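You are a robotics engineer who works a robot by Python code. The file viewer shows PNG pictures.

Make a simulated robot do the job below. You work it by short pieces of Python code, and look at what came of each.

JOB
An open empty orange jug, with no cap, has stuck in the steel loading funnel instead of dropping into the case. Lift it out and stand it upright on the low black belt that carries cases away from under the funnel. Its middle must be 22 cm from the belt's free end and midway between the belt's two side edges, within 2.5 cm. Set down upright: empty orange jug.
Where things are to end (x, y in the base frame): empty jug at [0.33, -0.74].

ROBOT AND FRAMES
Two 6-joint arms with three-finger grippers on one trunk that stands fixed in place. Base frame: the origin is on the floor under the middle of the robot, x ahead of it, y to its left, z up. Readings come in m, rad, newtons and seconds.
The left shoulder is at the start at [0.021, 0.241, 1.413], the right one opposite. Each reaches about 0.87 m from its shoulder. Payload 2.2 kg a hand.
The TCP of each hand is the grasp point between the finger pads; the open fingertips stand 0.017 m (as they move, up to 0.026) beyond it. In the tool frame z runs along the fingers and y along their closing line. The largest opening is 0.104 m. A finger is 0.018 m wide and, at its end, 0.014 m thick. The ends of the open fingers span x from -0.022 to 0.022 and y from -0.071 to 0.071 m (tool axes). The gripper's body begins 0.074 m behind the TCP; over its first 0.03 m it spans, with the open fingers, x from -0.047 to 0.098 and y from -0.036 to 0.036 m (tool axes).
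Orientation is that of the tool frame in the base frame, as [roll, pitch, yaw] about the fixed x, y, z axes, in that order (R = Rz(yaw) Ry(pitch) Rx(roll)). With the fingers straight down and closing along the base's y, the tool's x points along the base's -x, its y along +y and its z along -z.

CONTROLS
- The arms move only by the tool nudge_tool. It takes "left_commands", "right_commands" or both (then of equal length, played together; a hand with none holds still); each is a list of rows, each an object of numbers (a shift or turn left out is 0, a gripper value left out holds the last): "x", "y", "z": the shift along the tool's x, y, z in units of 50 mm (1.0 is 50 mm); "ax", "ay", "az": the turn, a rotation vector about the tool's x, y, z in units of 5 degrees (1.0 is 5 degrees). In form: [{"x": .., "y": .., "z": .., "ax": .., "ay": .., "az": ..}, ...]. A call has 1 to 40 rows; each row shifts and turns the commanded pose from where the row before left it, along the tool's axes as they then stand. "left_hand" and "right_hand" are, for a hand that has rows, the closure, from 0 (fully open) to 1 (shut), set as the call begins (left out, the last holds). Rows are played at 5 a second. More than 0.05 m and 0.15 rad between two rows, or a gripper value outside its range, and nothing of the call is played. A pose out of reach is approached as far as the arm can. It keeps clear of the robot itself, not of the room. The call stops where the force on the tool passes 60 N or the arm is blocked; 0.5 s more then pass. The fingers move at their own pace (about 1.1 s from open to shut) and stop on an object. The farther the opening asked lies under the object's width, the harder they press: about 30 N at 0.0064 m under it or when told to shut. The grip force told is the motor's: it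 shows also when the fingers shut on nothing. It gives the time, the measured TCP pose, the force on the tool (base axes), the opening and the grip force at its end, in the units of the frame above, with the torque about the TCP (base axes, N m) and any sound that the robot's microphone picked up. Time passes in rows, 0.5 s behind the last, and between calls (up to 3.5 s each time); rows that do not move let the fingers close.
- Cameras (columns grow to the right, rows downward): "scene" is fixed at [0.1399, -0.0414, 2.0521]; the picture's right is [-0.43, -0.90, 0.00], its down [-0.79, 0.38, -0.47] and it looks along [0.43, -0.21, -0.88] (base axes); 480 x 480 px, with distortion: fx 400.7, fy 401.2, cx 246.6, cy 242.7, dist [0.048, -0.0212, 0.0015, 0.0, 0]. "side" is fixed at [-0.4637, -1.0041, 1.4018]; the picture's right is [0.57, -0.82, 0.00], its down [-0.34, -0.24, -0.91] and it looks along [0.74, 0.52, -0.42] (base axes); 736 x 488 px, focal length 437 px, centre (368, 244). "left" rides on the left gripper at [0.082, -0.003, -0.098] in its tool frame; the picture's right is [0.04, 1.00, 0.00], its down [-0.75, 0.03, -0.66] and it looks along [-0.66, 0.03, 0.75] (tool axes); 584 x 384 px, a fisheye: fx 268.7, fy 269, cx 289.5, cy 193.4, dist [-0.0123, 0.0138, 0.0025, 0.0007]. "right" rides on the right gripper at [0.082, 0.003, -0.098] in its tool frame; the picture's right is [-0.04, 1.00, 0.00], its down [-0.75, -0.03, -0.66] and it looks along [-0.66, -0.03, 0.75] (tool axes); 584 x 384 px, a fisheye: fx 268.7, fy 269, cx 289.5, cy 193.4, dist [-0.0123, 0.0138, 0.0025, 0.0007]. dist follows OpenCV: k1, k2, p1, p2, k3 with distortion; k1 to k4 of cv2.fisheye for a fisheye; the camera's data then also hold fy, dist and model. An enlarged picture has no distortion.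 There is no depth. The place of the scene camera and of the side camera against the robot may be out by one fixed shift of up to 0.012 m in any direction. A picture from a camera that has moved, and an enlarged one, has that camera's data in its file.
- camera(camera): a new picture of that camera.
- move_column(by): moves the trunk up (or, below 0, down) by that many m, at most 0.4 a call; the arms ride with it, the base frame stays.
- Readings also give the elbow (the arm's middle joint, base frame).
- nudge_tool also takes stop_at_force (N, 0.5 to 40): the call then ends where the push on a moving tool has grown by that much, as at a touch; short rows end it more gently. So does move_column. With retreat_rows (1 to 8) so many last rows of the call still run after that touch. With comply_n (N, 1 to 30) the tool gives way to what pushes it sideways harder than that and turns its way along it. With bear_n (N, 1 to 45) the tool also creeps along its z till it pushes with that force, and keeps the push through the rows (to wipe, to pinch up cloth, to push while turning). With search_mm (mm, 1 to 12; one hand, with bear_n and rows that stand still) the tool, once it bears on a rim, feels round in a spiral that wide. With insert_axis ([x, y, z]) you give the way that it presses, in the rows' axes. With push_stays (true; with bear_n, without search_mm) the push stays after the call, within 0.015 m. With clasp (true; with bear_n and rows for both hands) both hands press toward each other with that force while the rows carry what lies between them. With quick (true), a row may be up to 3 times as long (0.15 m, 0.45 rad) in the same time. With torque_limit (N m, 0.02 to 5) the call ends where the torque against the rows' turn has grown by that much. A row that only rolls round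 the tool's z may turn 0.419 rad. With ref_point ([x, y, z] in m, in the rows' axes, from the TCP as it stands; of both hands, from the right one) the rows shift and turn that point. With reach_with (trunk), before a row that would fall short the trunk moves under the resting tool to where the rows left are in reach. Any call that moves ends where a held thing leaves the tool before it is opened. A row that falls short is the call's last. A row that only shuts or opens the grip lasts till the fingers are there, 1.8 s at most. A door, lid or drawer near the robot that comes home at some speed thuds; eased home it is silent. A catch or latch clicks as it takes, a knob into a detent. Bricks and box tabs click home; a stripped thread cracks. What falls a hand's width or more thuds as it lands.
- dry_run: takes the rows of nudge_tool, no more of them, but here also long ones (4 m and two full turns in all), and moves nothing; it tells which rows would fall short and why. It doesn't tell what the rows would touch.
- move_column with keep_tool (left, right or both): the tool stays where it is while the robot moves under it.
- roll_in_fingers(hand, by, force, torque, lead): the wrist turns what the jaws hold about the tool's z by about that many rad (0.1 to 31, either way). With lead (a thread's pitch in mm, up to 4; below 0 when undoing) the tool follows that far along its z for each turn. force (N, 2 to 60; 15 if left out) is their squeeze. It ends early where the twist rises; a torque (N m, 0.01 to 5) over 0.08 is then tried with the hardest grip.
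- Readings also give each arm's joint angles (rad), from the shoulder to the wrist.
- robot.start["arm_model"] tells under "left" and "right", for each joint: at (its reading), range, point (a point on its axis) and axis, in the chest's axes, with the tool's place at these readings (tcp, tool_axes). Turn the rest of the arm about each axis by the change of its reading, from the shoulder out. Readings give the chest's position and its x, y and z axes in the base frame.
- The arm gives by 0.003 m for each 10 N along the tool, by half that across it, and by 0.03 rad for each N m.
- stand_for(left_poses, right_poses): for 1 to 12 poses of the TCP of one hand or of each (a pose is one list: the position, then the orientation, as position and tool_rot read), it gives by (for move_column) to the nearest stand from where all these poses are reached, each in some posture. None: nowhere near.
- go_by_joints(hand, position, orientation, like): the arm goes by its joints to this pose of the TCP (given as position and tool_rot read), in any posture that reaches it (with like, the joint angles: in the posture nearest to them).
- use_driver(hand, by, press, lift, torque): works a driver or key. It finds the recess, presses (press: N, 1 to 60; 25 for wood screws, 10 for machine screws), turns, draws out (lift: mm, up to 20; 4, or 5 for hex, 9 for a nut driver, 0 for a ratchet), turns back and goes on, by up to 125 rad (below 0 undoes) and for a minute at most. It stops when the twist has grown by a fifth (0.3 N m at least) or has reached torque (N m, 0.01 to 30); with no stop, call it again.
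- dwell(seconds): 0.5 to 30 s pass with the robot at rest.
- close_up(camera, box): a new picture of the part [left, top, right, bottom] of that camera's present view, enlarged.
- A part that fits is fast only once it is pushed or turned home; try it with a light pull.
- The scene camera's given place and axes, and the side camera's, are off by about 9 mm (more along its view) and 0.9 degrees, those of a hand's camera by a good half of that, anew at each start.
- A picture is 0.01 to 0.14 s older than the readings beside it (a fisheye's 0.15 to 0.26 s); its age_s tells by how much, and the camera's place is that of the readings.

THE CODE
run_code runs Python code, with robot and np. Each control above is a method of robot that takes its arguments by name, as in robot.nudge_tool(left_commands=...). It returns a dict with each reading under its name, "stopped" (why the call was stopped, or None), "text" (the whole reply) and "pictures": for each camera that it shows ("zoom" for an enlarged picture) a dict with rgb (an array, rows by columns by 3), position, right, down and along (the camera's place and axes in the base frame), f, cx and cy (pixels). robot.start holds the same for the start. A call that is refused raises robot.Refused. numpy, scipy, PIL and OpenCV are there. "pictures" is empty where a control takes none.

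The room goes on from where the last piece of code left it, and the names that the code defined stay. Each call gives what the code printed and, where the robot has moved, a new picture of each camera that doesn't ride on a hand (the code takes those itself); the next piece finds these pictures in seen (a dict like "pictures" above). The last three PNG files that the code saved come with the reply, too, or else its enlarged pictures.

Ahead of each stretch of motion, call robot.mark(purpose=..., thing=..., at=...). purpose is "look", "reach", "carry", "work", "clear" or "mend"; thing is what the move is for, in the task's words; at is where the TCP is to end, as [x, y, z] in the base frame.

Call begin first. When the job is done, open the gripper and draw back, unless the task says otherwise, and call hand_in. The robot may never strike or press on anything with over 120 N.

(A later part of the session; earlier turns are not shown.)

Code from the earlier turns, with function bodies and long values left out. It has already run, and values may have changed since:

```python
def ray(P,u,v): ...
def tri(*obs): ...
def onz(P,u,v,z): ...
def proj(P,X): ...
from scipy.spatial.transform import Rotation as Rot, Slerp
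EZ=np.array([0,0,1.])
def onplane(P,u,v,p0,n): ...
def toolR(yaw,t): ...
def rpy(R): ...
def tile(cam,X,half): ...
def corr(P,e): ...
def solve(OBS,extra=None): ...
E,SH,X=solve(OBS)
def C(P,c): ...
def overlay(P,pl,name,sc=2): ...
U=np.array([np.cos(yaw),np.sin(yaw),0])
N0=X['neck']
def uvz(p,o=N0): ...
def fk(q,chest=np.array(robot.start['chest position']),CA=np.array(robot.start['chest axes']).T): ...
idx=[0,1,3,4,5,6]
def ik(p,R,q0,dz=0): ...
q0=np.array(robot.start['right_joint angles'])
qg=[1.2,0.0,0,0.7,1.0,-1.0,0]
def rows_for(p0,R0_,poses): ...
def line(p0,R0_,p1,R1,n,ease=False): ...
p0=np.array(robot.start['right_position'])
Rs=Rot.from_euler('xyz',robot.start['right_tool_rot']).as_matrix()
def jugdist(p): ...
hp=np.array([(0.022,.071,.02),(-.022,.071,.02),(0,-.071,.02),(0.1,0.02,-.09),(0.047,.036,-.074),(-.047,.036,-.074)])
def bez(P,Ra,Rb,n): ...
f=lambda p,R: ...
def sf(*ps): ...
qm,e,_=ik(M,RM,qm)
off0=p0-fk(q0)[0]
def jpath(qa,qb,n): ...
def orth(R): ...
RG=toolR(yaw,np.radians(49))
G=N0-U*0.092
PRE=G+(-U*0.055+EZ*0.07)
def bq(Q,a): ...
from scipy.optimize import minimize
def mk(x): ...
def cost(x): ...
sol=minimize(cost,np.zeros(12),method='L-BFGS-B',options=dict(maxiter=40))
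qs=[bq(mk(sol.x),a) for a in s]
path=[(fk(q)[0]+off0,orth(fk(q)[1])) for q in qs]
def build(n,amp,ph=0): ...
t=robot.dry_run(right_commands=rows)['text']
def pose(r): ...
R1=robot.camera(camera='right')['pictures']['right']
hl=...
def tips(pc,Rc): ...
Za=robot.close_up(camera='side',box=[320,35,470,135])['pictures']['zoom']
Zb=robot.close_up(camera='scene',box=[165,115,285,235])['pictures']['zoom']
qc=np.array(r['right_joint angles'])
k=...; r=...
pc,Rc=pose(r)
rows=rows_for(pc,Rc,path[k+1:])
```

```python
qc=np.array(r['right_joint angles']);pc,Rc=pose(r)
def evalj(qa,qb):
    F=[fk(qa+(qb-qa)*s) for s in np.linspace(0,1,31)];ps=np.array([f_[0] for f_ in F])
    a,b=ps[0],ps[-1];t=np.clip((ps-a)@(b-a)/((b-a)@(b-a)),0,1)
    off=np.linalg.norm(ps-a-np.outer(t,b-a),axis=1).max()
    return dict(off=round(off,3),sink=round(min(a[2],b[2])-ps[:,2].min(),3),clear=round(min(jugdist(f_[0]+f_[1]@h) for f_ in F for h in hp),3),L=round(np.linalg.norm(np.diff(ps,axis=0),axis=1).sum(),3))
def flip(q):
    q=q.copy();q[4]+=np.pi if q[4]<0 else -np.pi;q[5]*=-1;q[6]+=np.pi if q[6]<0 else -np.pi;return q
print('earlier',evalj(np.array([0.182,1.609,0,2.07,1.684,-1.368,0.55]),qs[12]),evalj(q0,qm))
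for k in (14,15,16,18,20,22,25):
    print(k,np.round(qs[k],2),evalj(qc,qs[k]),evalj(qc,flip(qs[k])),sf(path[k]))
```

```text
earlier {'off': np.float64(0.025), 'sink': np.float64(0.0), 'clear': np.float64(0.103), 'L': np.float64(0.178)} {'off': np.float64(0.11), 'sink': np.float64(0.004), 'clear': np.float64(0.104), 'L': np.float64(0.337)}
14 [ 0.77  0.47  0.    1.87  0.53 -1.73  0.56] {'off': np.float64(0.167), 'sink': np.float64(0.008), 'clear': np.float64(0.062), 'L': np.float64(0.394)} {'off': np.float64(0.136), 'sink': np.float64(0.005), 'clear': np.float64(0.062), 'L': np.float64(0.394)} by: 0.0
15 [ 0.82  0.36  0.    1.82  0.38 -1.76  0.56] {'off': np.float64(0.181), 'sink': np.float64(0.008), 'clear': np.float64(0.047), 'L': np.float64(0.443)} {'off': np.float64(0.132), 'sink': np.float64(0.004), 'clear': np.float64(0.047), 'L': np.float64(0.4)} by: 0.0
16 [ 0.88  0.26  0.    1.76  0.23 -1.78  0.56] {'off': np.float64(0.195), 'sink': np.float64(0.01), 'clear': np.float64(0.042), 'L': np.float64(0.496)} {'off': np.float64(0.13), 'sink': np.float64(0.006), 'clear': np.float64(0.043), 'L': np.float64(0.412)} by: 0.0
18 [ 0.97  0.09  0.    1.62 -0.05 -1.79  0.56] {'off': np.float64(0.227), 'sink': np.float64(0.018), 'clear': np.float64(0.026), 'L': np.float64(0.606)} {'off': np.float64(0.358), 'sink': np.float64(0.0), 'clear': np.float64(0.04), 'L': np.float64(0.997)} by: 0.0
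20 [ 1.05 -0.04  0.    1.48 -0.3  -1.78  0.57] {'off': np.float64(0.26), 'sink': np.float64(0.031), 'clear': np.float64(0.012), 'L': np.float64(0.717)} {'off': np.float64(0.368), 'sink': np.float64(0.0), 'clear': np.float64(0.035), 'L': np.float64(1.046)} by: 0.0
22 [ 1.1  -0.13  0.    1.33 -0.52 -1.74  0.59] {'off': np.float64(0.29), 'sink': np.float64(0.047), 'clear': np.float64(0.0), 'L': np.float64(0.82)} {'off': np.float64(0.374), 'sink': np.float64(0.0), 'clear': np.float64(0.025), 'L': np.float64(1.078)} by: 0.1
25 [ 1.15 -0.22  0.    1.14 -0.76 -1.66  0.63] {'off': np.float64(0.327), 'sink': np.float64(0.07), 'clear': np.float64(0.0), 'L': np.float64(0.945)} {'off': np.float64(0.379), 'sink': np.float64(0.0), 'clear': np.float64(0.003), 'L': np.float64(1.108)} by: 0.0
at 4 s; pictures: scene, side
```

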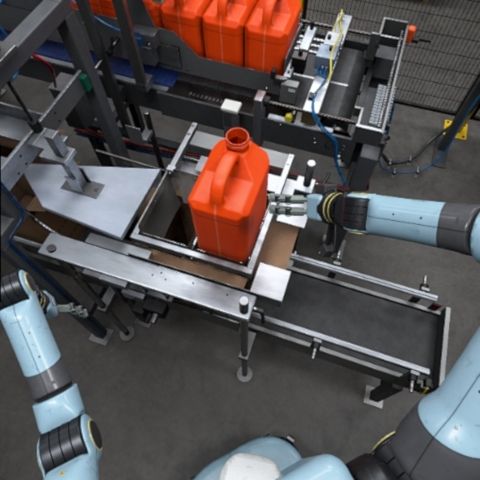

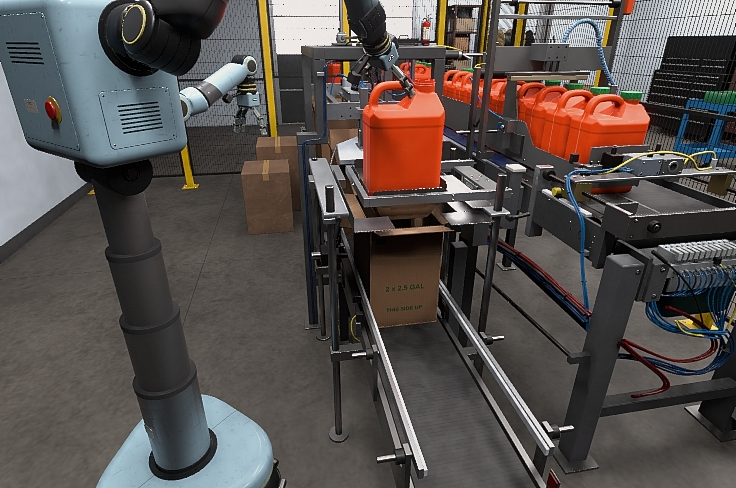

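```python
cands=[]
for lim in (-1.7,-1.5,-1.3,-1.1):
    def cst(x):
        q=np.zeros(7);q[idx]=x
        F=[fk(qc+(q-qc)*s) for s in np.linspace(0,1,13)];ps=np.array([f_[0] for f_ in F])
        cl=min(jugdist(f_[0]+f_[1]@h) for f_ in F for h in hp)
        ro=Rot.from_matrix([F[i][1].T@F[i+1][1] for i in range(12)]+[F[-1][1].T@RG]).magnitude().sum()
        sink=min(ps[0,2],ps[-1,2])-ps[:,2].min()
        return np.linalg.norm(np.diff(ps,axis=0),axis=1).sum()+np.linalg.norm(ps[-1]-PRE)+0.12*ro+300*max(0,0.08-cl)**2+300*max(0,sink-0.02)**2+100*max(0,1.33-ps[-1,2])**2
    s_=minimize(cst,[0.7,0.4,1.9,0.1,lim,0.6],method='L-BFGS-B',bounds=[(0,1.5),(-0.1,0.46),(1,2.3),(-0.18,0.18),(lim,-0.5),(-1,2)])
    q=np.zeros(7);q[idx]=s_.x;p,R,_=fk(q);cands.append(q)
    print(lim,np.round(q,2),p,uvz(p),R[:,2],R[:,1],round(s_.fun,3),evalj(qc,q),sf((p,orth(R))))
```

```text
-1.7 [ 0.44  0.46  0.    2.21  0.18 -1.35  0.62] [ 0.564  -0.3475  1.3357] [-0.1744 -0.1744  1.3357] [ 0.9518 -0.1277 -0.2788] [0.2035 0.9431 0.2628] 0.556 {'off': np.float64(0.087), 'sink': np.float64(0.02), 'clear': np.float64(0.08), 'L': np.float64(0.222)} by: 0.0
-1.5 [ 0.44  0.46  0.    2.21  0.18 -1.35  0.62] [ 0.564  -0.3475  1.3357] [-0.1744 -0.1744  1.3357] [ 0.9518 -0.1277 -0.2788] [0.2035 0.9431 0.2628] 0.556 {'off': np.float64(0.087), 'sink': np.float64(0.02), 'clear': np.float64(0.08), 'L': np.float64(0.222)} by: 0.0
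-1.3 [ 0.42  0.46  0.    2.21  0.18 -1.3   0.64] [ 0.5656 -0.3438  1.3385] [-0.1758 -0.1707  1.3385] [ 0.9633 -0.1115 -0.2442] [0.1812 0.9412 0.2852] 0.556 {'off': np.float64(0.083), 'sink': np.float64(0.02), 'clear': np.float64(0.08), 'L': np.float64(0.22)} by: 0.0
-1.1 [ 0.37  0.46  0.    2.19  0.18 -1.1   0.71] [ 0.574  -0.334   1.3438] [-0.1768 -0.1578  1.3438] [ 0.9908 -0.0553 -0.124 ] [0.0972 0.9267 0.3631] 0.563 {'off': np.float64(0.073), 'sink': np.float64(0.02), 'clear': np.float64(0.079), 'L': np.float64(0.214)} by: 0.0
at 4 s; pictures: scene, side
```

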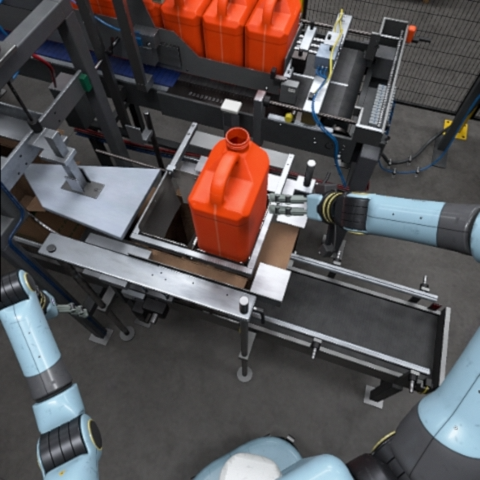

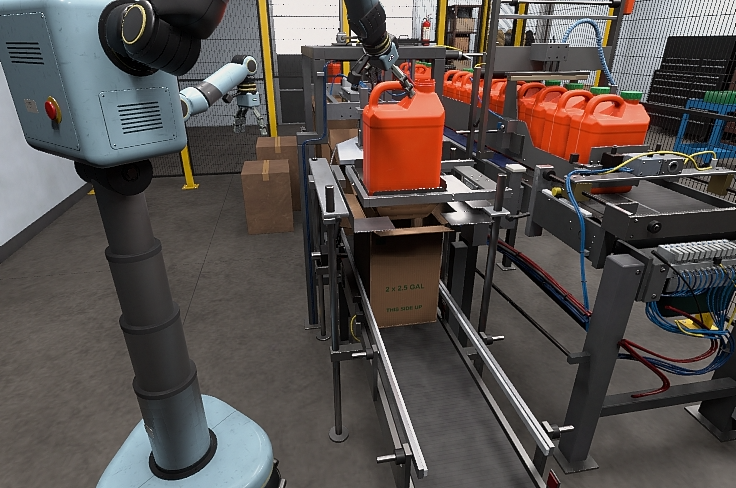

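```python
robot.mark(purpose='reach',thing='empty orange jug',at=[float(a) for a in G])
for q in (cands[0],cands[2],cands[3]):
    p,R,_=fk(q)
    try:
        r=robot.go_by_joints(hand='right',position=[float(a) for a in p+off0],orientation=[float(a) for a in rpy(orth(R))],like=[float(a) for a in q])
        print(r['text']);break
    except robot.Refused as e: print(e)
pc,Rc=pose(r);qc=np.array(r['right_joint angles'])
pa=bez([pc,(pc+PRE)/2+EZ*0.02,PRE],Rc,RG,11)
q=qc
for p,R in pa:
    q,e,_=ik(p,R,q);print(uvz(p),np.round(q,2),round(e,4),round(min(jugdist(p+R@h) for h in hp),3))
rows=rows_for(pc,Rc,pa)
print(robot.dry_run(right_commands=rows)['text'])
```

```text
it found no way there; nothing moved
it found no way there; nothing moved
it found no way there; nothing moved
[-0.154  -0.1919  1.3169] [-0.42  2.51  0.    1.94  1.15 -0.13  1.71] 0.0 0.093
[-0.1535 -0.1774  1.3221] [-0.44  2.57  0.    1.94  0.98 -0.14  1.96] 0.0083 0.081
[-0.1528 -0.1588  1.3283] [-0.44  2.57  0.    1.94  0.74 -0.14  2.21] 0.0298 0.063
[-0.152  -0.137   1.3346] [-0.44  2.57  0.    1.94  0.52 -0.16  2.45] 0.0552 0.041
[-0.1511 -0.1131  1.3405] [-0.44  2.57  0.    1.94  0.34 -0.18  2.65] 0.0831 0.025
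[-0.1502 -0.0886  1.3453] [-0.45  2.57  0.    1.94  0.19 -0.2   2.81] 0.112 0.025
[-0.1494 -0.0647  1.3489] [-0.45  2.57  0.    1.93  0.08 -0.22  2.93] 0.1401 0.026
[-0.1486 -0.0429  1.3512] [-0.46  2.57  0.    1.93  0.03 -0.24  3.  ] 0.1659 0.026
[-0.1479 -0.0243  1.3524] [-0.46  2.57  0.    1.93  0.03 -0.25  3.  ] 0.1879 0.028
[-0.1474 -0.0098  1.3529] [-0.46  2.57  0.    1.93  0.04 -0.26  3.  ] 0.2052 0.036
[-0.147 -0.     1.353] [-0.46  2.57  0.    1.93  0.04 -0.26  3.  ] 0.2169 0.043
right hand would fall short: row 2, 3, 4, 5, 6, 7, 8, 9, 10, 11 (row 2: joint 2 at its end (1 is at the shoulder); short by 0.008 m and 0.017 rad; another posture of the arm reaches the last pose; with reach_with the robot looks for a place from which the rows are in reach)
at 4 s; pictures: scene, side
```

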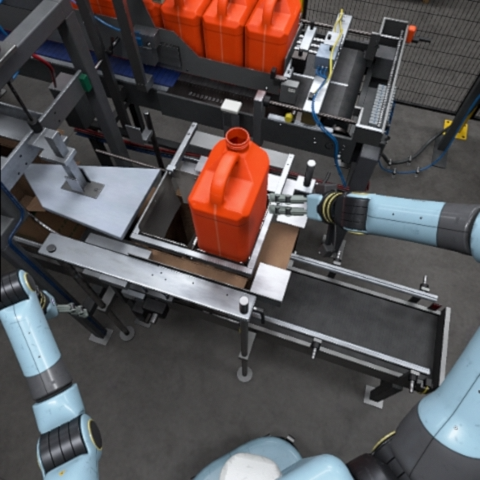

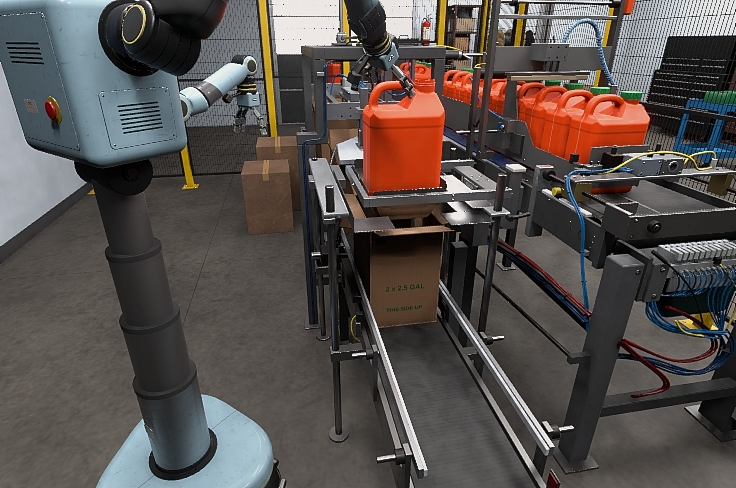

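```python
pa=build(26,0.0025)
pr=np.array([0.4006,-0.427,1.2775]);Rr=Rot.from_euler('xyz',[2.964,0.291,3.071]).as_matrix()
for i in (4,5):
    print(i+1,pa[i][0],pr-pa[i][0],Rot.from_matrix(Rr@pa[i][1].T).as_rotvec(),'wrist',pa[i][0]-0.2121*pa[i][1][:,2],ik(*pa[i],qs[i])[:2])
print('step',pa[5][0]-pa[4][0],Rot.from_matrix(pa[5][1]@pa[4][1].T).as_rotvec())
print('wrist real',pr-0.2121*Rr[:,2],ik(pr,Rr,qs[4])[:2])
qr=np.array([0.182,1.609,0,2.07,1.684,-1.368,0.55]);a,b,P=fk(qr);print('fk',a-pr,Rot.from_matrix(b@Rr.T).as_rotvec(),P[5])
a,b,P=fk(qc);print('fk now',a-pc,Rot.from_matrix(b@Rc.T).as_rotvec(),P[5], pc-path[12][0],Rot.from_matrix(Rc@path[12][1].T).as_rotvec())
# where does the dry run put the boundary, straight out to the right?
for d in (0.06,0.07,0.075,0.08,0.085,0.09,0.1,0.12):
    print(d,np.round(ik(pc-off0-[0,d,0],Rc,qc)[0],2),round(ik(pc-off0-[0,d,0],Rc,qc)[1],4),robot.dry_run(right_commands=rows_for(pc,Rc,line(pc,Rc,pc-[0,d,0],Rc,10)))['text'][:170])
```

```text
5 [ 0.3927 -0.4245  1.2801] [ 0.0079 -0.0025 -0.0026] [ 0.0161 -0.0407 -0.006 ] wrist [ 0.3387 -0.4547  1.4829] (array([ 0.0837,  1.7737,  0.    ,  2.0704,  1.7937, -1.2483,  0.5268]), np.float64(3.4999077995875407e-12))
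6 [ 0.4061 -0.4253  1.2793] [-0.0055 -0.0017 -0.0018] [-0.0095  0.0274  0.0011] wrist [ 0.3382 -0.4603  1.4771] (array([ 0.1482,  1.6499,  0.    ,  2.0643,  1.7018, -1.2921,  0.5394]), np.float64(2.0915401867892246e-08))
step [ 0.0133 -0.0009 -0.0008] [ 0.0257 -0.0681 -0.0071]
wrist real [ 0.3382 -0.4602  1.4775] (array([ 0.1435,  1.6584,  0.    ,  2.0643,  1.7122, -1.3127,  0.5379]), np.float64(5.2335051368724405e-08))
fk [-0.0012  0.001   0.0014] [ 0.0004 -0.001  -0.0013] [ 0.3367 -0.4592  1.4788]
fk now [-0.0009  0.0007  0.0011] [-0.0007 -0.0002  0.0017] [ 0.4046 -0.4056  1.4586] [ 0.0001 -0.0005  0.    ] [-0.0032 -0.0009 -0.0029]
0.06 [-0.36  2.24  0.    1.84  1.87 -0.24  0.73] 0.0 every row is in reach
0.07 [-0.35  2.21  0.    1.82  1.93 -0.26  0.65] 0.0 every row is in reach
0.075 [-0.35  2.2   0.    1.81  1.95 -0.27  0.61] 0.0 every row is in reach
0.08 [-0.34  2.19  0.    1.8   1.97 -0.28  0.58] 0.0 every row is in reach
0.085 [-0.34  2.17  0.    1.79  2.   -0.29  0.54] 0.0 every row is in reach
0.09 [-0.34  2.16  0.    1.78  2.02 -0.3   0.51] 0.0 every row is in reach
0.1 [-0.34  2.14  0.    1.75  2.06 -0.32  0.44] 0.0 every row is in reach
0.12 [-0.33  2.1   0.    1.7   2.14 -0.35  0.32] 0.0 every row is in reach
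at 4 s; pictures: scene, side
```

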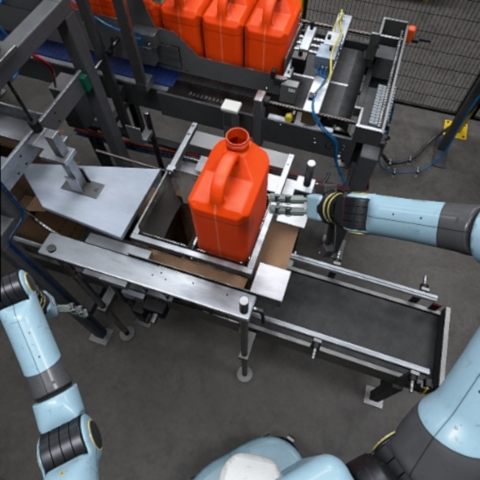

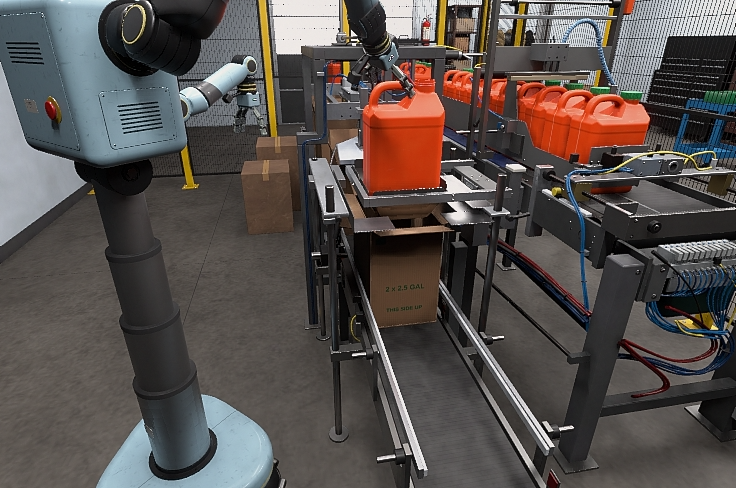

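```python
w=fk(qc)[2][5];E0=np.array([0.0201,-0.585,1.4136]);dv=(E0-w)/np.linalg.norm(E0-w)
for d in (0.078,0.080,0.082,0.083,0.084,0.085,0.086,0.087,0.088,0.090,0.093,0.096,0.1,0.11):
    q,e,_=ik(pc-off0+dv*d,Rc,qc)
    print(d,np.round(q[1],2),round(e,4),robot.dry_run(right_commands=rows_for(pc,Rc,line(pc,Rc,pc+dv*d,Rc,10)))['text'][:150])
pa=line(pc,Rc,pc+dv*0.075,Rc,5)+line(pc+dv*0.075,Rc,pc+dv*0.11,Rc,35)
print(robot.dry_run(right_commands=rows_for(pc,Rc,pa))['text'])
```

```text
0.078 1.71 0.0 every row is in reach
0.08 1.59 0.0 every row is in reach
0.082 1.57 0.0015 every row is in reach
0.083 1.57 0.0023 every row is in reach
0.084 1.57 0.003 right hand would fall short: row 10 (row 10: the arm can't take that pose from this posture; short by 0.004 m and 0.0 rad; the last pose is in reach w
0.085 1.57 0.0038 right hand would fall short: row 10 (row 10: the arm can't take that pose from this posture; short by 0.004 m and 0.0 rad; the last pose is in reach w
0.086 1.57 0.0046 right hand would fall short: row 10 (row 10: the arm can't take that pose from this posture; short by 0.006 m and 0.0 rad; the last pose is in reach w
0.087 1.57 0.0053 right hand would fall short: row 10 (row 10: the arm can't take that pose from this posture; short by 0.007 m and 0.0 rad; the last pose is in reach w
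0.088 1.57 0.0061 right hand would fall short: row 10 (row 10: the arm can't take that pose from this posture; short by 0.008 m and 0.0 rad; the last pose is in reach w
0.09 1.57 0.0076 right hand would fall short: row 10 (row 10: the arm can't take that pose from this posture; short by 0.01 m and 0.0 rad; the last pose is in reach wi
0.093 1.57 0.0099 right hand would fall short: row 9, 10 (row 9: the arm can't take that pose from this posture; short by 0.005 m and 0.0 rad; the last pose is in reach
0.096 1.57 0.0122 right hand would fall short: row 9, 10 (row 9: the arm can't take that pose from this posture; short by 0.007 m and 0.0 rad; the last pose is in reach
0.1 1.57 0.0152 right hand would fall short: row 9, 10 (row 9: the arm can't take that pose from this posture; short by 0.011 m and 0.0 rad; the last pose is in reach
0.11 1.57 0.0227 right hand would fall short: row 8, 9, 10 (row 8: the arm can't take that pose from this posture; short by 0.008 m and 0.0 rad; the last pose is in re
right hand would fall short: row 39 (row 39: the arm can't take that pose from this posture; short by 0.003 m and 0.0 rad; the last pose is in reach with the trunk moved by -0.15 m; with reach_with the robot looks for a place from which the rows are in reach)
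at 4 s; pictures: scene, side
```

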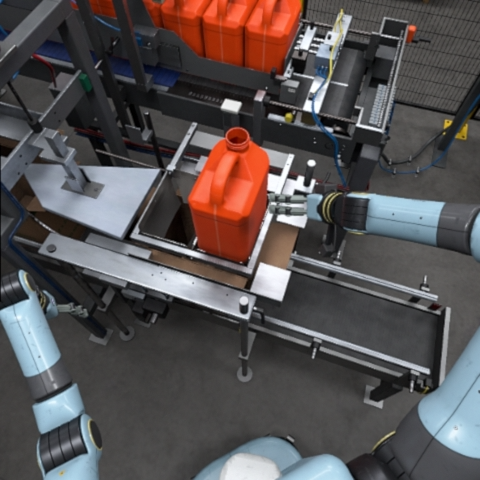

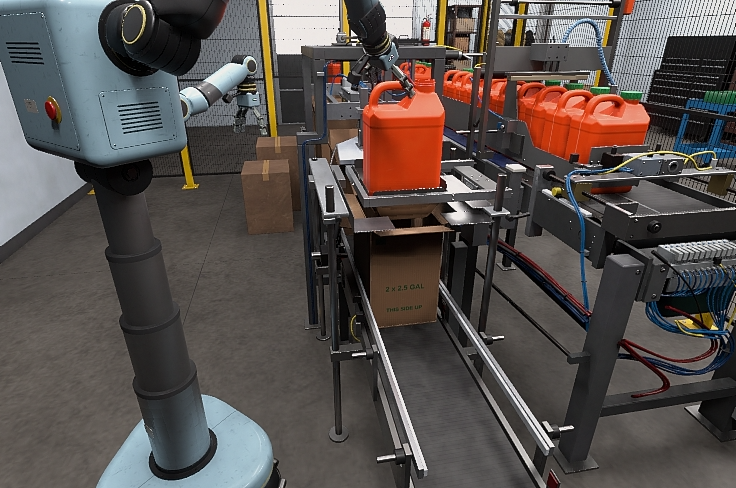

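```python
def dr(pa): return robot.dry_run(right_commands=rows_for(pc,Rc,pa))['text']
end=(pc+[0,0.06,0],Rc)
print(dr([end]))
pa=line(pc,Rc,pc+dv*0.075,Rc,5)+line(pc+dv*0.075,Rc,pc+dv*0.10,Rc,25)
print(dr(pa+[(pc,Rc),end]))
for step in (0.0005,0.001,0.0015,0.002,0.0025):
    print(step,dr(line(pc,Rc,pc+dv*0.075,Rc,5)+line(pc+dv*0.075,Rc,pc+dv*(0.075+35*step),Rc,35))[:200])
cands2=[]
for ez in (1.275,1.30):
    def cst(x):
        q=np.zeros(7);q[idx]=x
        F=[fk(qc+(q-qc)*s) for s in np.linspace(0,1,13)];ps=np.array([f_[0] for f_ in F])
        cl=min(jugdist(f_[0]+f_[1]@h) for f_ in F for h in hp)
        ro=Rot.from_matrix([F[i][1].T@F[i+1][1] for i in range(12)]+[F[-1][1].T@RG]).magnitude().sum()
        sink=min(ps[0,2],ps[-1,2])-ps[:,2].min()
        return np.linalg.norm(np.diff(ps,axis=0),axis=1).sum()+np.linalg.norm(ps[-1]-PRE)+0.12*ro+300*max(0,0.08-cl)**2+300*max(0,sink-0.02)**2+100*max(0,1.33-ps[-1,2])**2+1000*max(0,ez-min(f_[2][3][2] for f_ in F))**2
    s_=minimize(cst,[1.0,0.4,1.9,0.1,-1.7,0.6],method='L-BFGS-B',bounds=[(0,1.5),(-0.1,0.5),(1,2.3),(-0.18,0.18),(-1.8,-0.5),(-1,2)])
    q=np.zeros(7);q[idx]=s_.x;p,R,P=fk(q);cands2.append(q)
    print(ez,np.round(q,2),p,uvz(p),R[:,2],P[3],round(s_.fun,3),evalj(qc,q),sf((p,orth(R))))
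```

```text
right hand would fall short: row 1 (row 1: joint 2 at its end (1 is at the shoulder); short by 0.025 m and 0.0 rad; another posture of the arm reaches the last pose; with reach_with the robot looks for a place from which the rows are in reach)
right hand would fall short: row 14, 15, 16, 17, 18, 19, 20, 21, 22, 23, 24, 25, 26, 27, 28, 29, 30 (row 14: the arm can't take that pose from this posture; short by 0.004 m and 0.0 rad; another posture of the arm reaches the last pose; with reach_with the robot looks for a place from which the rows are in reach)
0.0005 right hand would fall short: row 39 (row 39: the arm can't take that pose from this posture; short by 0.003 m and 0.0 rad; the last pose is in reach with the trunk moved by -0.1 m; with reach_with the
0.001 right hand would fall short: row 39 (row 39: the arm can't take that pose from this posture; short by 0.003 m and 0.0 rad; the last pose is in reach with the trunk moved by -0.15 m; with reach_with th
0.0015 right hand would fall short: row 14, 17, 20, 25, 31, 34, 39 (row 14: the arm can't take that pose from this posture; short by 0.004 m and 0.0 rad; the last pose is in reach with the trunk moved by -0.
0.002 right hand would fall short: row 9, 11, 13, 17, 20, 22, 25, 28, 30, 32, 34, 38, 40 (row 9: the arm can't take that pose from this posture; short by 0.003 m and 0.0 rad; the last pose is in reach with 
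0.0025 right hand would fall short: row 9, 12, 14, 17, 19, 23, 25, 27, 29, 30, 32, 38, 39 (row 9: the arm can't take that pose from this posture; short by 0.003 m and 0.0 rad; the last pose is in reach with 
1.275 [ 1.04  0.5   0.    1.94  0.18 -1.8   0.39] [ 0.5721 -0.4316  1.513 ] [-0.1091 -0.2281  1.513 ] [ 0.8774 -0.3148 -0.3622] [ 0.2954 -0.4056  1.2874] 0.824 {'off': np.float64(0.149), 'sink': np.float64(0.0), 'clear': np.float64(0.102), 'L': np.float64(0.378)} by: 0.0
1.3 [ 1.2   0.5   0.    1.83  0.18 -1.8   0.33] [ 0.5747 -0.4491  1.5689] [-0.0949 -0.2387  1.5689] [ 0.8885 -0.3189 -0.3299] [ 0.3113 -0.4056  1.3305] 0.948 {'off': np.float64(0.164), 'sink': np.float64(0.0), 'clear': np.float64(0.102), 'L': np.float64(0.442)} by: 0.0
at 4 s; pictures: scene, side
```

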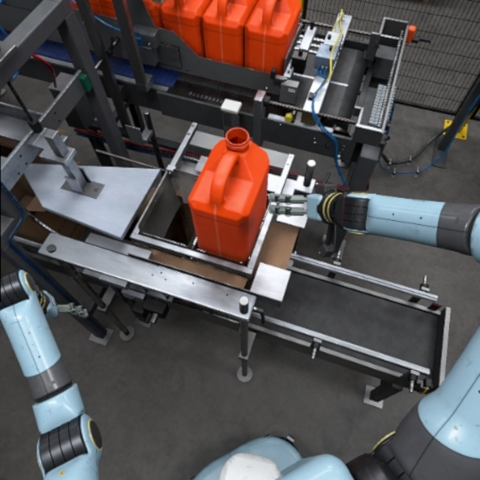

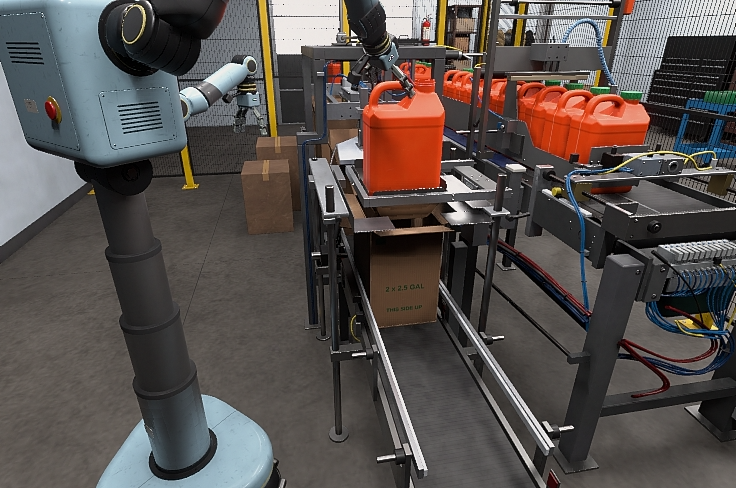

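```python
a=pc+dv*0.075;b=pc+dv*0.10
print(dr(line(pc,Rc,end[0],Rc,2))[:150])
print(dr(line(pc,Rc,a,Rc,5)+line(a,Rc,b,Rc,25)+line(b,Rc,pc,Rc,5)+line(pc,Rc,end[0],Rc,2))[:150])
print(dr(line(pc,Rc,a,Rc,5)+line(a,Rc,b,Rc,25))[:150])
pk,Rk,_=fk(qc);Rk=orth(Rk)
def relrows(qlist,amp):
    pa=[]
    for q in qlist:
        p,R,P=fk(q);n_=(E0-P[5])/np.linalg.norm(E0-P[5])
        wgt=np.clip((qc[1]-q[1])/0.4,0,1)
        pa.append((p+n_*amp*wgt,orth(R)))
    return rows_for(pk,Rk,pa)
def verdict(rows):
    t=robot.dry_run(right_commands=rows)['text']
    return 'ok' if t.startswith('every') else ('hi' if 'joint 2' in t else 'sh')
amps=np.arange(-2,3.1,0.5)*1e-3;print(amps*1000)
for n in (12,16,24,40):
    ql=[qc+(cands[0]-qc)*s for s in np.linspace(0,1,n+1)[1:]]
    print(n,[verdict(relrows(ql,a)) for a in amps])
```

```text
right hand would fall short: row 2 (row 2: joint 2 at its end (1 is at the shoulder); short by 0.025 m and 0.0 rad; another posture of the arm reaches
every row is in reach
every row is in reach
[-2.  -1.5 -1.  -0.5  0.   0.5  1.   1.5  2.   2.5  3. ]
12 ['hi', 'hi', 'hi', 'hi', 'hi', 'ok', 'ok', 'ok', 'ok', 'ok', 'sh']
16 ['hi', 'hi', 'hi', 'hi', 'ok', 'ok', 'ok', 'ok', 'ok', 'sh', 'sh']
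24 ['hi', 'hi', 'hi', 'hi', 'ok', 'ok', 'ok', 'ok', 'ok', 'ok', 'ok']
40 ['hi', 'hi', 'hi', 'ok', 'ok', 'ok', 'ok', 'ok', 'ok', 'ok', 'ok']
at 4 s; pictures: scene, side
```

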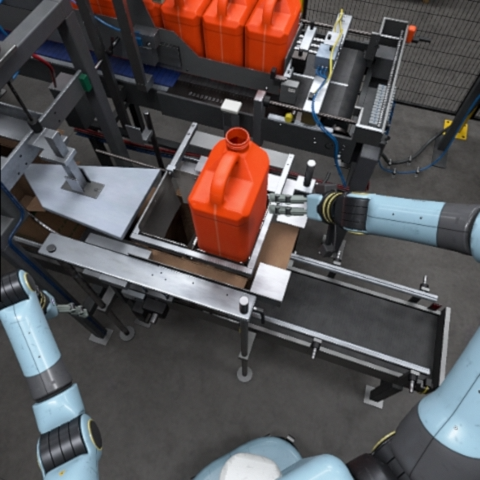

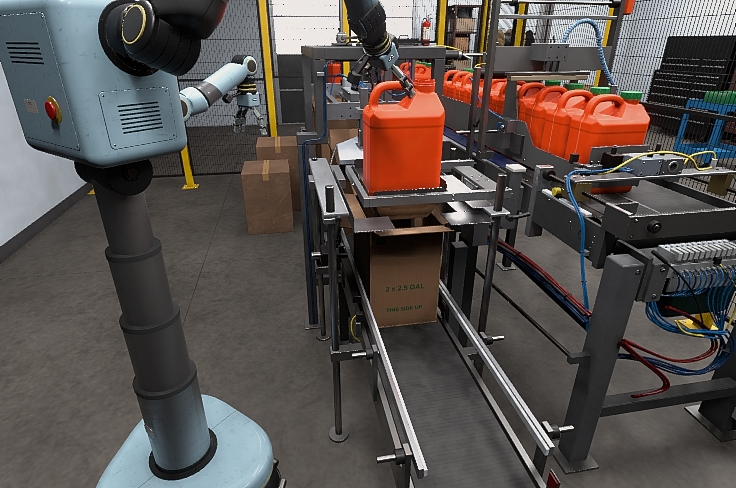

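```python
off1=pc-pk
qp,e,_=ik(PRE-off1,RG,qg)
def jac(q):
    p,R,_=fk(q);J=[]
    for i in idx:
        d=q.copy();d[i]+=1e-5;a,b,_=fk(d);J.append(np.r_[a-p,0.3*Rot.from_matrix(b@np.linalg.inv(R)).as_rotvec()]/1e-5)
    return np.array(J).T
def mk2(x):
    a=qc+(qp-qc)/4;b=qc+2*(qp-qc)/4;c=qc+3*(qp-qc)/4;a[idx]+=x[:6];b[idx]+=x[6:12];c[idx]+=x[12:]
    return [qc,a,b,c,qp]
from scipy.optimize import brentq
def carry_through(Q):
    s0=brentq(lambda s:bq(Q,s)[1]-np.pi/2,0,1);q=bq(Q,s0);dq=((bq(Q,s0+1e-3)-q)/1e-3)[idx]
    nv=np.linalg.svd(jac(q))[2][-1]
    return (dq-nv*(nv@dq))[1]/dq[1],s0
print('linear',carry_through([qc,cands[0]]),'first try',carry_through(mk(sol.x)))
ss=np.linspace(0,1,21)
sols={}
for want in (0.3,0.5):
    def cost(x):
        Q=mk2(x);qs_=np.array([bq(Q,s) for s in ss]);F=[fk(q) for q in qs_];ps=np.array([f_[0] for f_ in F])
        cl=np.array([min(jugdist(f_[0]+f_[1]@h) for h in hp[:4]) for f_ in F])
        ro=Rot.from_matrix([F[i][1].T@F[i+1][1] for i in range(20)]).magnitude()
        try: ct=carry_through(Q)[0]
        except Exception: ct=0
        return 20*(np.diff(ps,axis=0)**2).sum()+0.03*20*(ro**2).sum()+300*(np.maximum(0,0.04-cl)**2).sum()+5*(np.maximum(0,-1.85-qs_[:,5])**2).sum()+5*(np.maximum(0,qs_[:,3]-2.3)**2).sum()+5*(np.maximum(0,-0.25-qs_[:,1])**2).sum()+0.01*(x**2).sum()+20*max(0,want-ct)**2
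    s_=minimize(cost,np.zeros(18),method='L-BFGS-B',options=dict(maxiter=30,eps=1e-5));sols[want]=mk2(s_.x)
    print(want,s_.fun,carry_through(sols[want]))
    for s in np.linspace(0,1,11):
        q=bq(sols[want],s);p,R,_=fk(q);print('  ',p,np.round(q,2),np.round(np.degrees(Rot.from_matrix(R@RG.T).as_rotvec())),round(min(jugdist(p+R@h) for h in hp),3))
```

```text
linear (np.float64(0.42805319686000803), 0.43757148010384983) first try (np.float64(0.25259189278078925), 0.20140281156361625)
0.3 0.1910251268469605 (np.float64(0.3828518254386875), 0.22475019309432254)
   [ 0.5579 -0.3802  1.3142] [-0.4   2.44  0.    1.95  1.31 -0.14  1.48] [18. -4. 38.] 0.102
   [ 0.5271 -0.3973  1.3216] [-0.21  2.05  0.    2.06  1.18 -0.29  1.34] [ 20. -12.  40.] 0.137
   [ 0.5187 -0.4008  1.3208] [-0.03  1.66  0.    2.12  1.04 -0.51  1.2 ] [ 20. -19.  40.] 0.145
   [ 0.5291 -0.3949  1.3188] [ 0.14  1.3   0.    2.14  0.89 -0.77  1.06] [ 19. -24.  39.] 0.135
   [ 0.552  -0.3828  1.3197] [ 0.3   0.96  0.    2.13  0.72 -1.02  0.92] [ 17. -27.  35.] 0.114
   [ 0.5809 -0.3659  1.3243] [ 0.46  0.65  0.    2.08  0.51 -1.25  0.79] [ 16. -27.  31.] 0.08
   [ 0.6105 -0.3447  1.3316] [ 0.61  0.39  0.    2.    0.28 -1.45  0.68] [ 15. -24.  25.] 0.049
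   [ 0.6379 -0.3202  1.3405] [ 0.75  0.17  0.    1.87  0.02 -1.58  0.59] [ 14. -19.  20.] 0.04
   [ 0.6621 -0.2943  1.3497] [ 0.89  0.    0.    1.7  -0.25 -1.67  0.54] [ 12. -13.  14.] 0.042
   [ 0.6841 -0.2688  1.3565] [ 1.03 -0.13  0.    1.46 -0.52 -1.69  0.55] [ 7. -6.  7.] 0.039
   [ 0.7057 -0.2428  1.3541] [ 1.16 -0.22  0.    1.14 -0.76 -1.66  0.63] [-0. -0.  0.] 0.043
0.5 0.19262104249573184 (np.float64(0.5000509781133888), 0.22368814454453503)
   [ 0.5579 -0.3802  1.3142] [-0.4   2.44  0.    1.95  1.31 -0.14  1.48] [18. -4. 38.] 0.102
   [ 0.53   -0.3968  1.3222] [-0.22  2.05  0.    2.05  1.15 -0.26  1.36] [ 21. -13.  41.] 0.137
   [ 0.5234 -0.401   1.3218] [-0.05  1.66  0.    2.11  1.   -0.46  1.23] [ 21. -21.  41.] 0.145
   [ 0.5345 -0.3958  1.3193] [ 0.11  1.29  0.    2.13  0.84 -0.69  1.1 ] [ 19. -27.  39.] 0.135
   [ 0.5572 -0.3837  1.3192] [ 0.27  0.95  0.    2.12  0.67 -0.94  0.96] [ 17. -31.  35.] 0.111
   [ 0.5852 -0.3663  1.3229] [ 0.43  0.65  0.    2.08  0.47 -1.17  0.82] [ 15. -31.  30.] 0.077
   [ 0.6135 -0.3448  1.33  ] [ 0.58  0.39  0.    2.01  0.25 -1.37  0.69] [ 14. -27.  25.] 0.048
   [ 0.6393 -0.3203  1.3393] [ 0.73  0.17  0.    1.89  0.01 -1.53  0.59] [ 13. -22.  20.] 0.04
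   [ 0.6623 -0.2946  1.3491] [ 0.88  0.    0.    1.71 -0.25 -1.64  0.54] [ 11. -14.  14.] 0.042
   [ 0.6837 -0.2691  1.3564] [ 1.02 -0.13  0.    1.47 -0.51 -1.68  0.54] [ 7. -7.  7.] 0.04
   [ 0.7057 -0.2428  1.3541] [ 1.16 -0.22  0.    1.14 -0.76 -1.66  0.63] [-0. -0.  0.] 0.043
at 4 s; pictures: none, as the robot has not moved
```

```python
Q=sols[0.5]
def sample(Q,n,slow=0.5):
    s=np.linspace(0,1,1001);q2=np.array([bq(Q,a)[1] for a in s])
    sp=(1-slow*np.exp(-((q2-np.pi/2)/0.25)**2))*np.minimum(1,0.45+np.minimum(s,1-s)*6)
    t=np.r_[0,np.cumsum(1/sp[1:])];t/=t[-1]
    return [bq(Q,a) for a in np.interp(np.linspace(0,1,n+1)[1:],t,s)]
amps=np.arange(-1,2.1,0.25)*1e-3;print(amps*1000)
for n,slow in ((22,0.4),(26,0.5),(30,0.6),(36,0.7)):
    ql=sample(Q,n,slow)
    print(n,[verdict(relrows(ql,a)) for a in amps])
    print('  ',[verdict(relrows(ql,a)+[dict(z=1.3)]) for a in amps])
```

```text
[-1.   -0.75 -0.5  -0.25  0.    0.25  0.5   0.75  1.    1.25  1.5   1.75
  2.  ]
22 ['sh', 'sh', 'sh', 'sh', 'ok', 'ok', 'ok', 'ok', 'ok', 'ok', 'ok', 'ok', 'ok']
   ['sh', 'sh', 'sh', 'sh', 'ok', 'ok', 'ok', 'ok', 'ok', 'ok', 'ok', 'ok', 'ok']
26 ['sh', 'sh', 'sh', 'sh', 'ok', 'ok', 'ok', 'ok', 'ok', 'ok', 'ok', 'ok', 'ok']
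   ['sh', 'sh', 'sh', 'sh', 'ok', 'ok', 'ok', 'ok', 'ok', 'ok', 'ok', 'ok', 'ok']
30 ['sh', 'ok', 'ok', 'ok', 'ok', 'ok', 'ok', 'ok', 'ok', 'ok', 'ok', 'ok', 'ok']
   ['sh', 'ok', 'ok', 'ok', 'ok', 'ok', 'ok', 'ok', 'ok', 'ok', 'ok', 'ok', 'ok']
36 ['sh', 'ok', 'ok', 'ok', 'ok', 'ok', 'ok', 'ok', 'ok', 'ok', 'ok', 'ok', 'ok']
   ['sh', 'ok', 'ok', 'ok', 'ok', 'ok', 'ok', 'ok', 'ok', 'ok', 'ok', 'ok', 'ok']
at 4 s; pictures: scene, side
```

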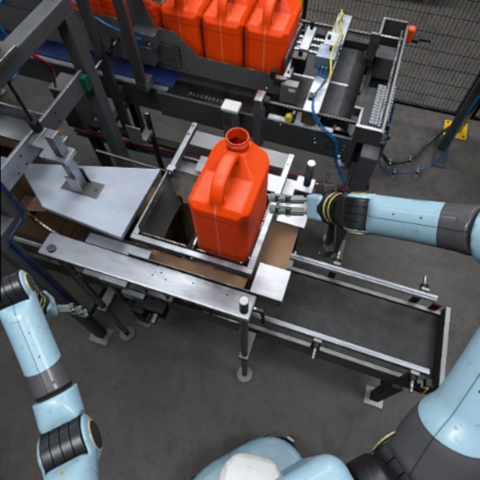

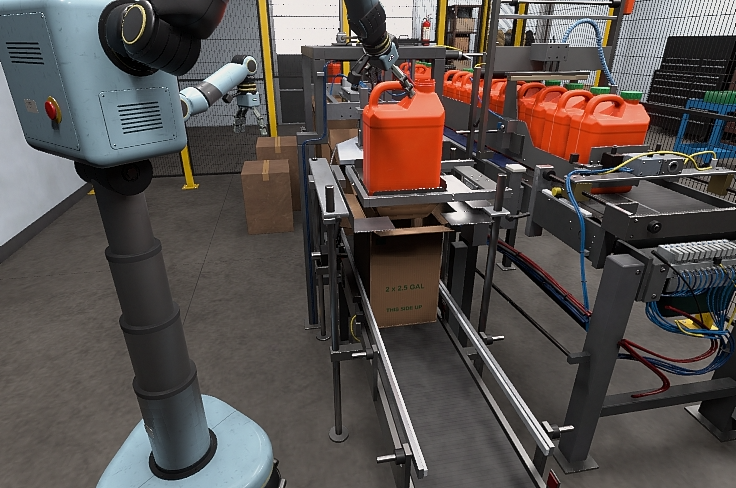

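```python
ql=sample(Q,30,0.6);rows=relrows(ql,0.0001)
assert verdict(rows)=='ok'
robot.mark(purpose='reach',thing='empty orange jug',at=[float(a) for a in G])
r=robot.nudge_tool(right_commands=rows)
def show(r):
    print('\n'.join(l for l in r['text'].split('\n') if not l.startswith('left_')),'\nstopped',r['stopped'])
show(r)
pc,Rc=pose(r);print(pc-PRE,np.degrees(Rot.from_matrix(Rc@RG.T).as_rotvec()))
R1=robot.camera(camera='right')['pictures']['right']
overlay(C(R1,'right'),[([N0,X['corner'],X['post'],X['flapn']]+hl,(0,255,0)),(tips(pc,Rc),(0,255,255))],'a.png')
Za=robot.close_up(camera='side',box=[320,35,470,135])['pictures']['zoom']
overlay(C(Za,'side'),[([N0,G]+hl,(0,255,0)),(tips(pc,Rc),(0,255,255))],'b.png')
Zb=robot.close_up(camera='scene',box=[165,115,285,235])['pictures']['zoom']
overlay(C(Zb,'scene'),[([N0,G]+hl,(0,255,0)),(tips(pc,Rc),(0,255,255))],'c.png')
```

```text
clock: 10.6
right_position: [0.7063, -0.2436, 1.3538]
right_tool_rot: [3.141, 0.855, 2.357]
right_force: [-0.5, -0.2, 0.7]
right_ft_torque: [0.05, -0.06, -0.01]
right_opening: 0.104
right_grasp_force: 0.1
right_joint angles: [1.154, -0.222, 0.0, 1.147, -0.761, -1.662, 0.63]
right_elbow: [0.3393, -0.1668, 1.3052]
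right joints allow a turn about the tool's z of: [2.269, -3.491]
trunk travel left (down, up): [-0.605, 0.137]
chest position: [0.0018, -0.0005, 1.4132]
chest axes: [[1.0, 0.0, -0.0046], [0.0, 1.0, 0.0], [0.0046, 0.0, 1.0]] 
stopped None
[-0.0003 -0.0001  0.0008] [ 0.0243 -0.0072  0.0718]
at 11 s; pictures: scene, side, a.png, b.png, c.png
```

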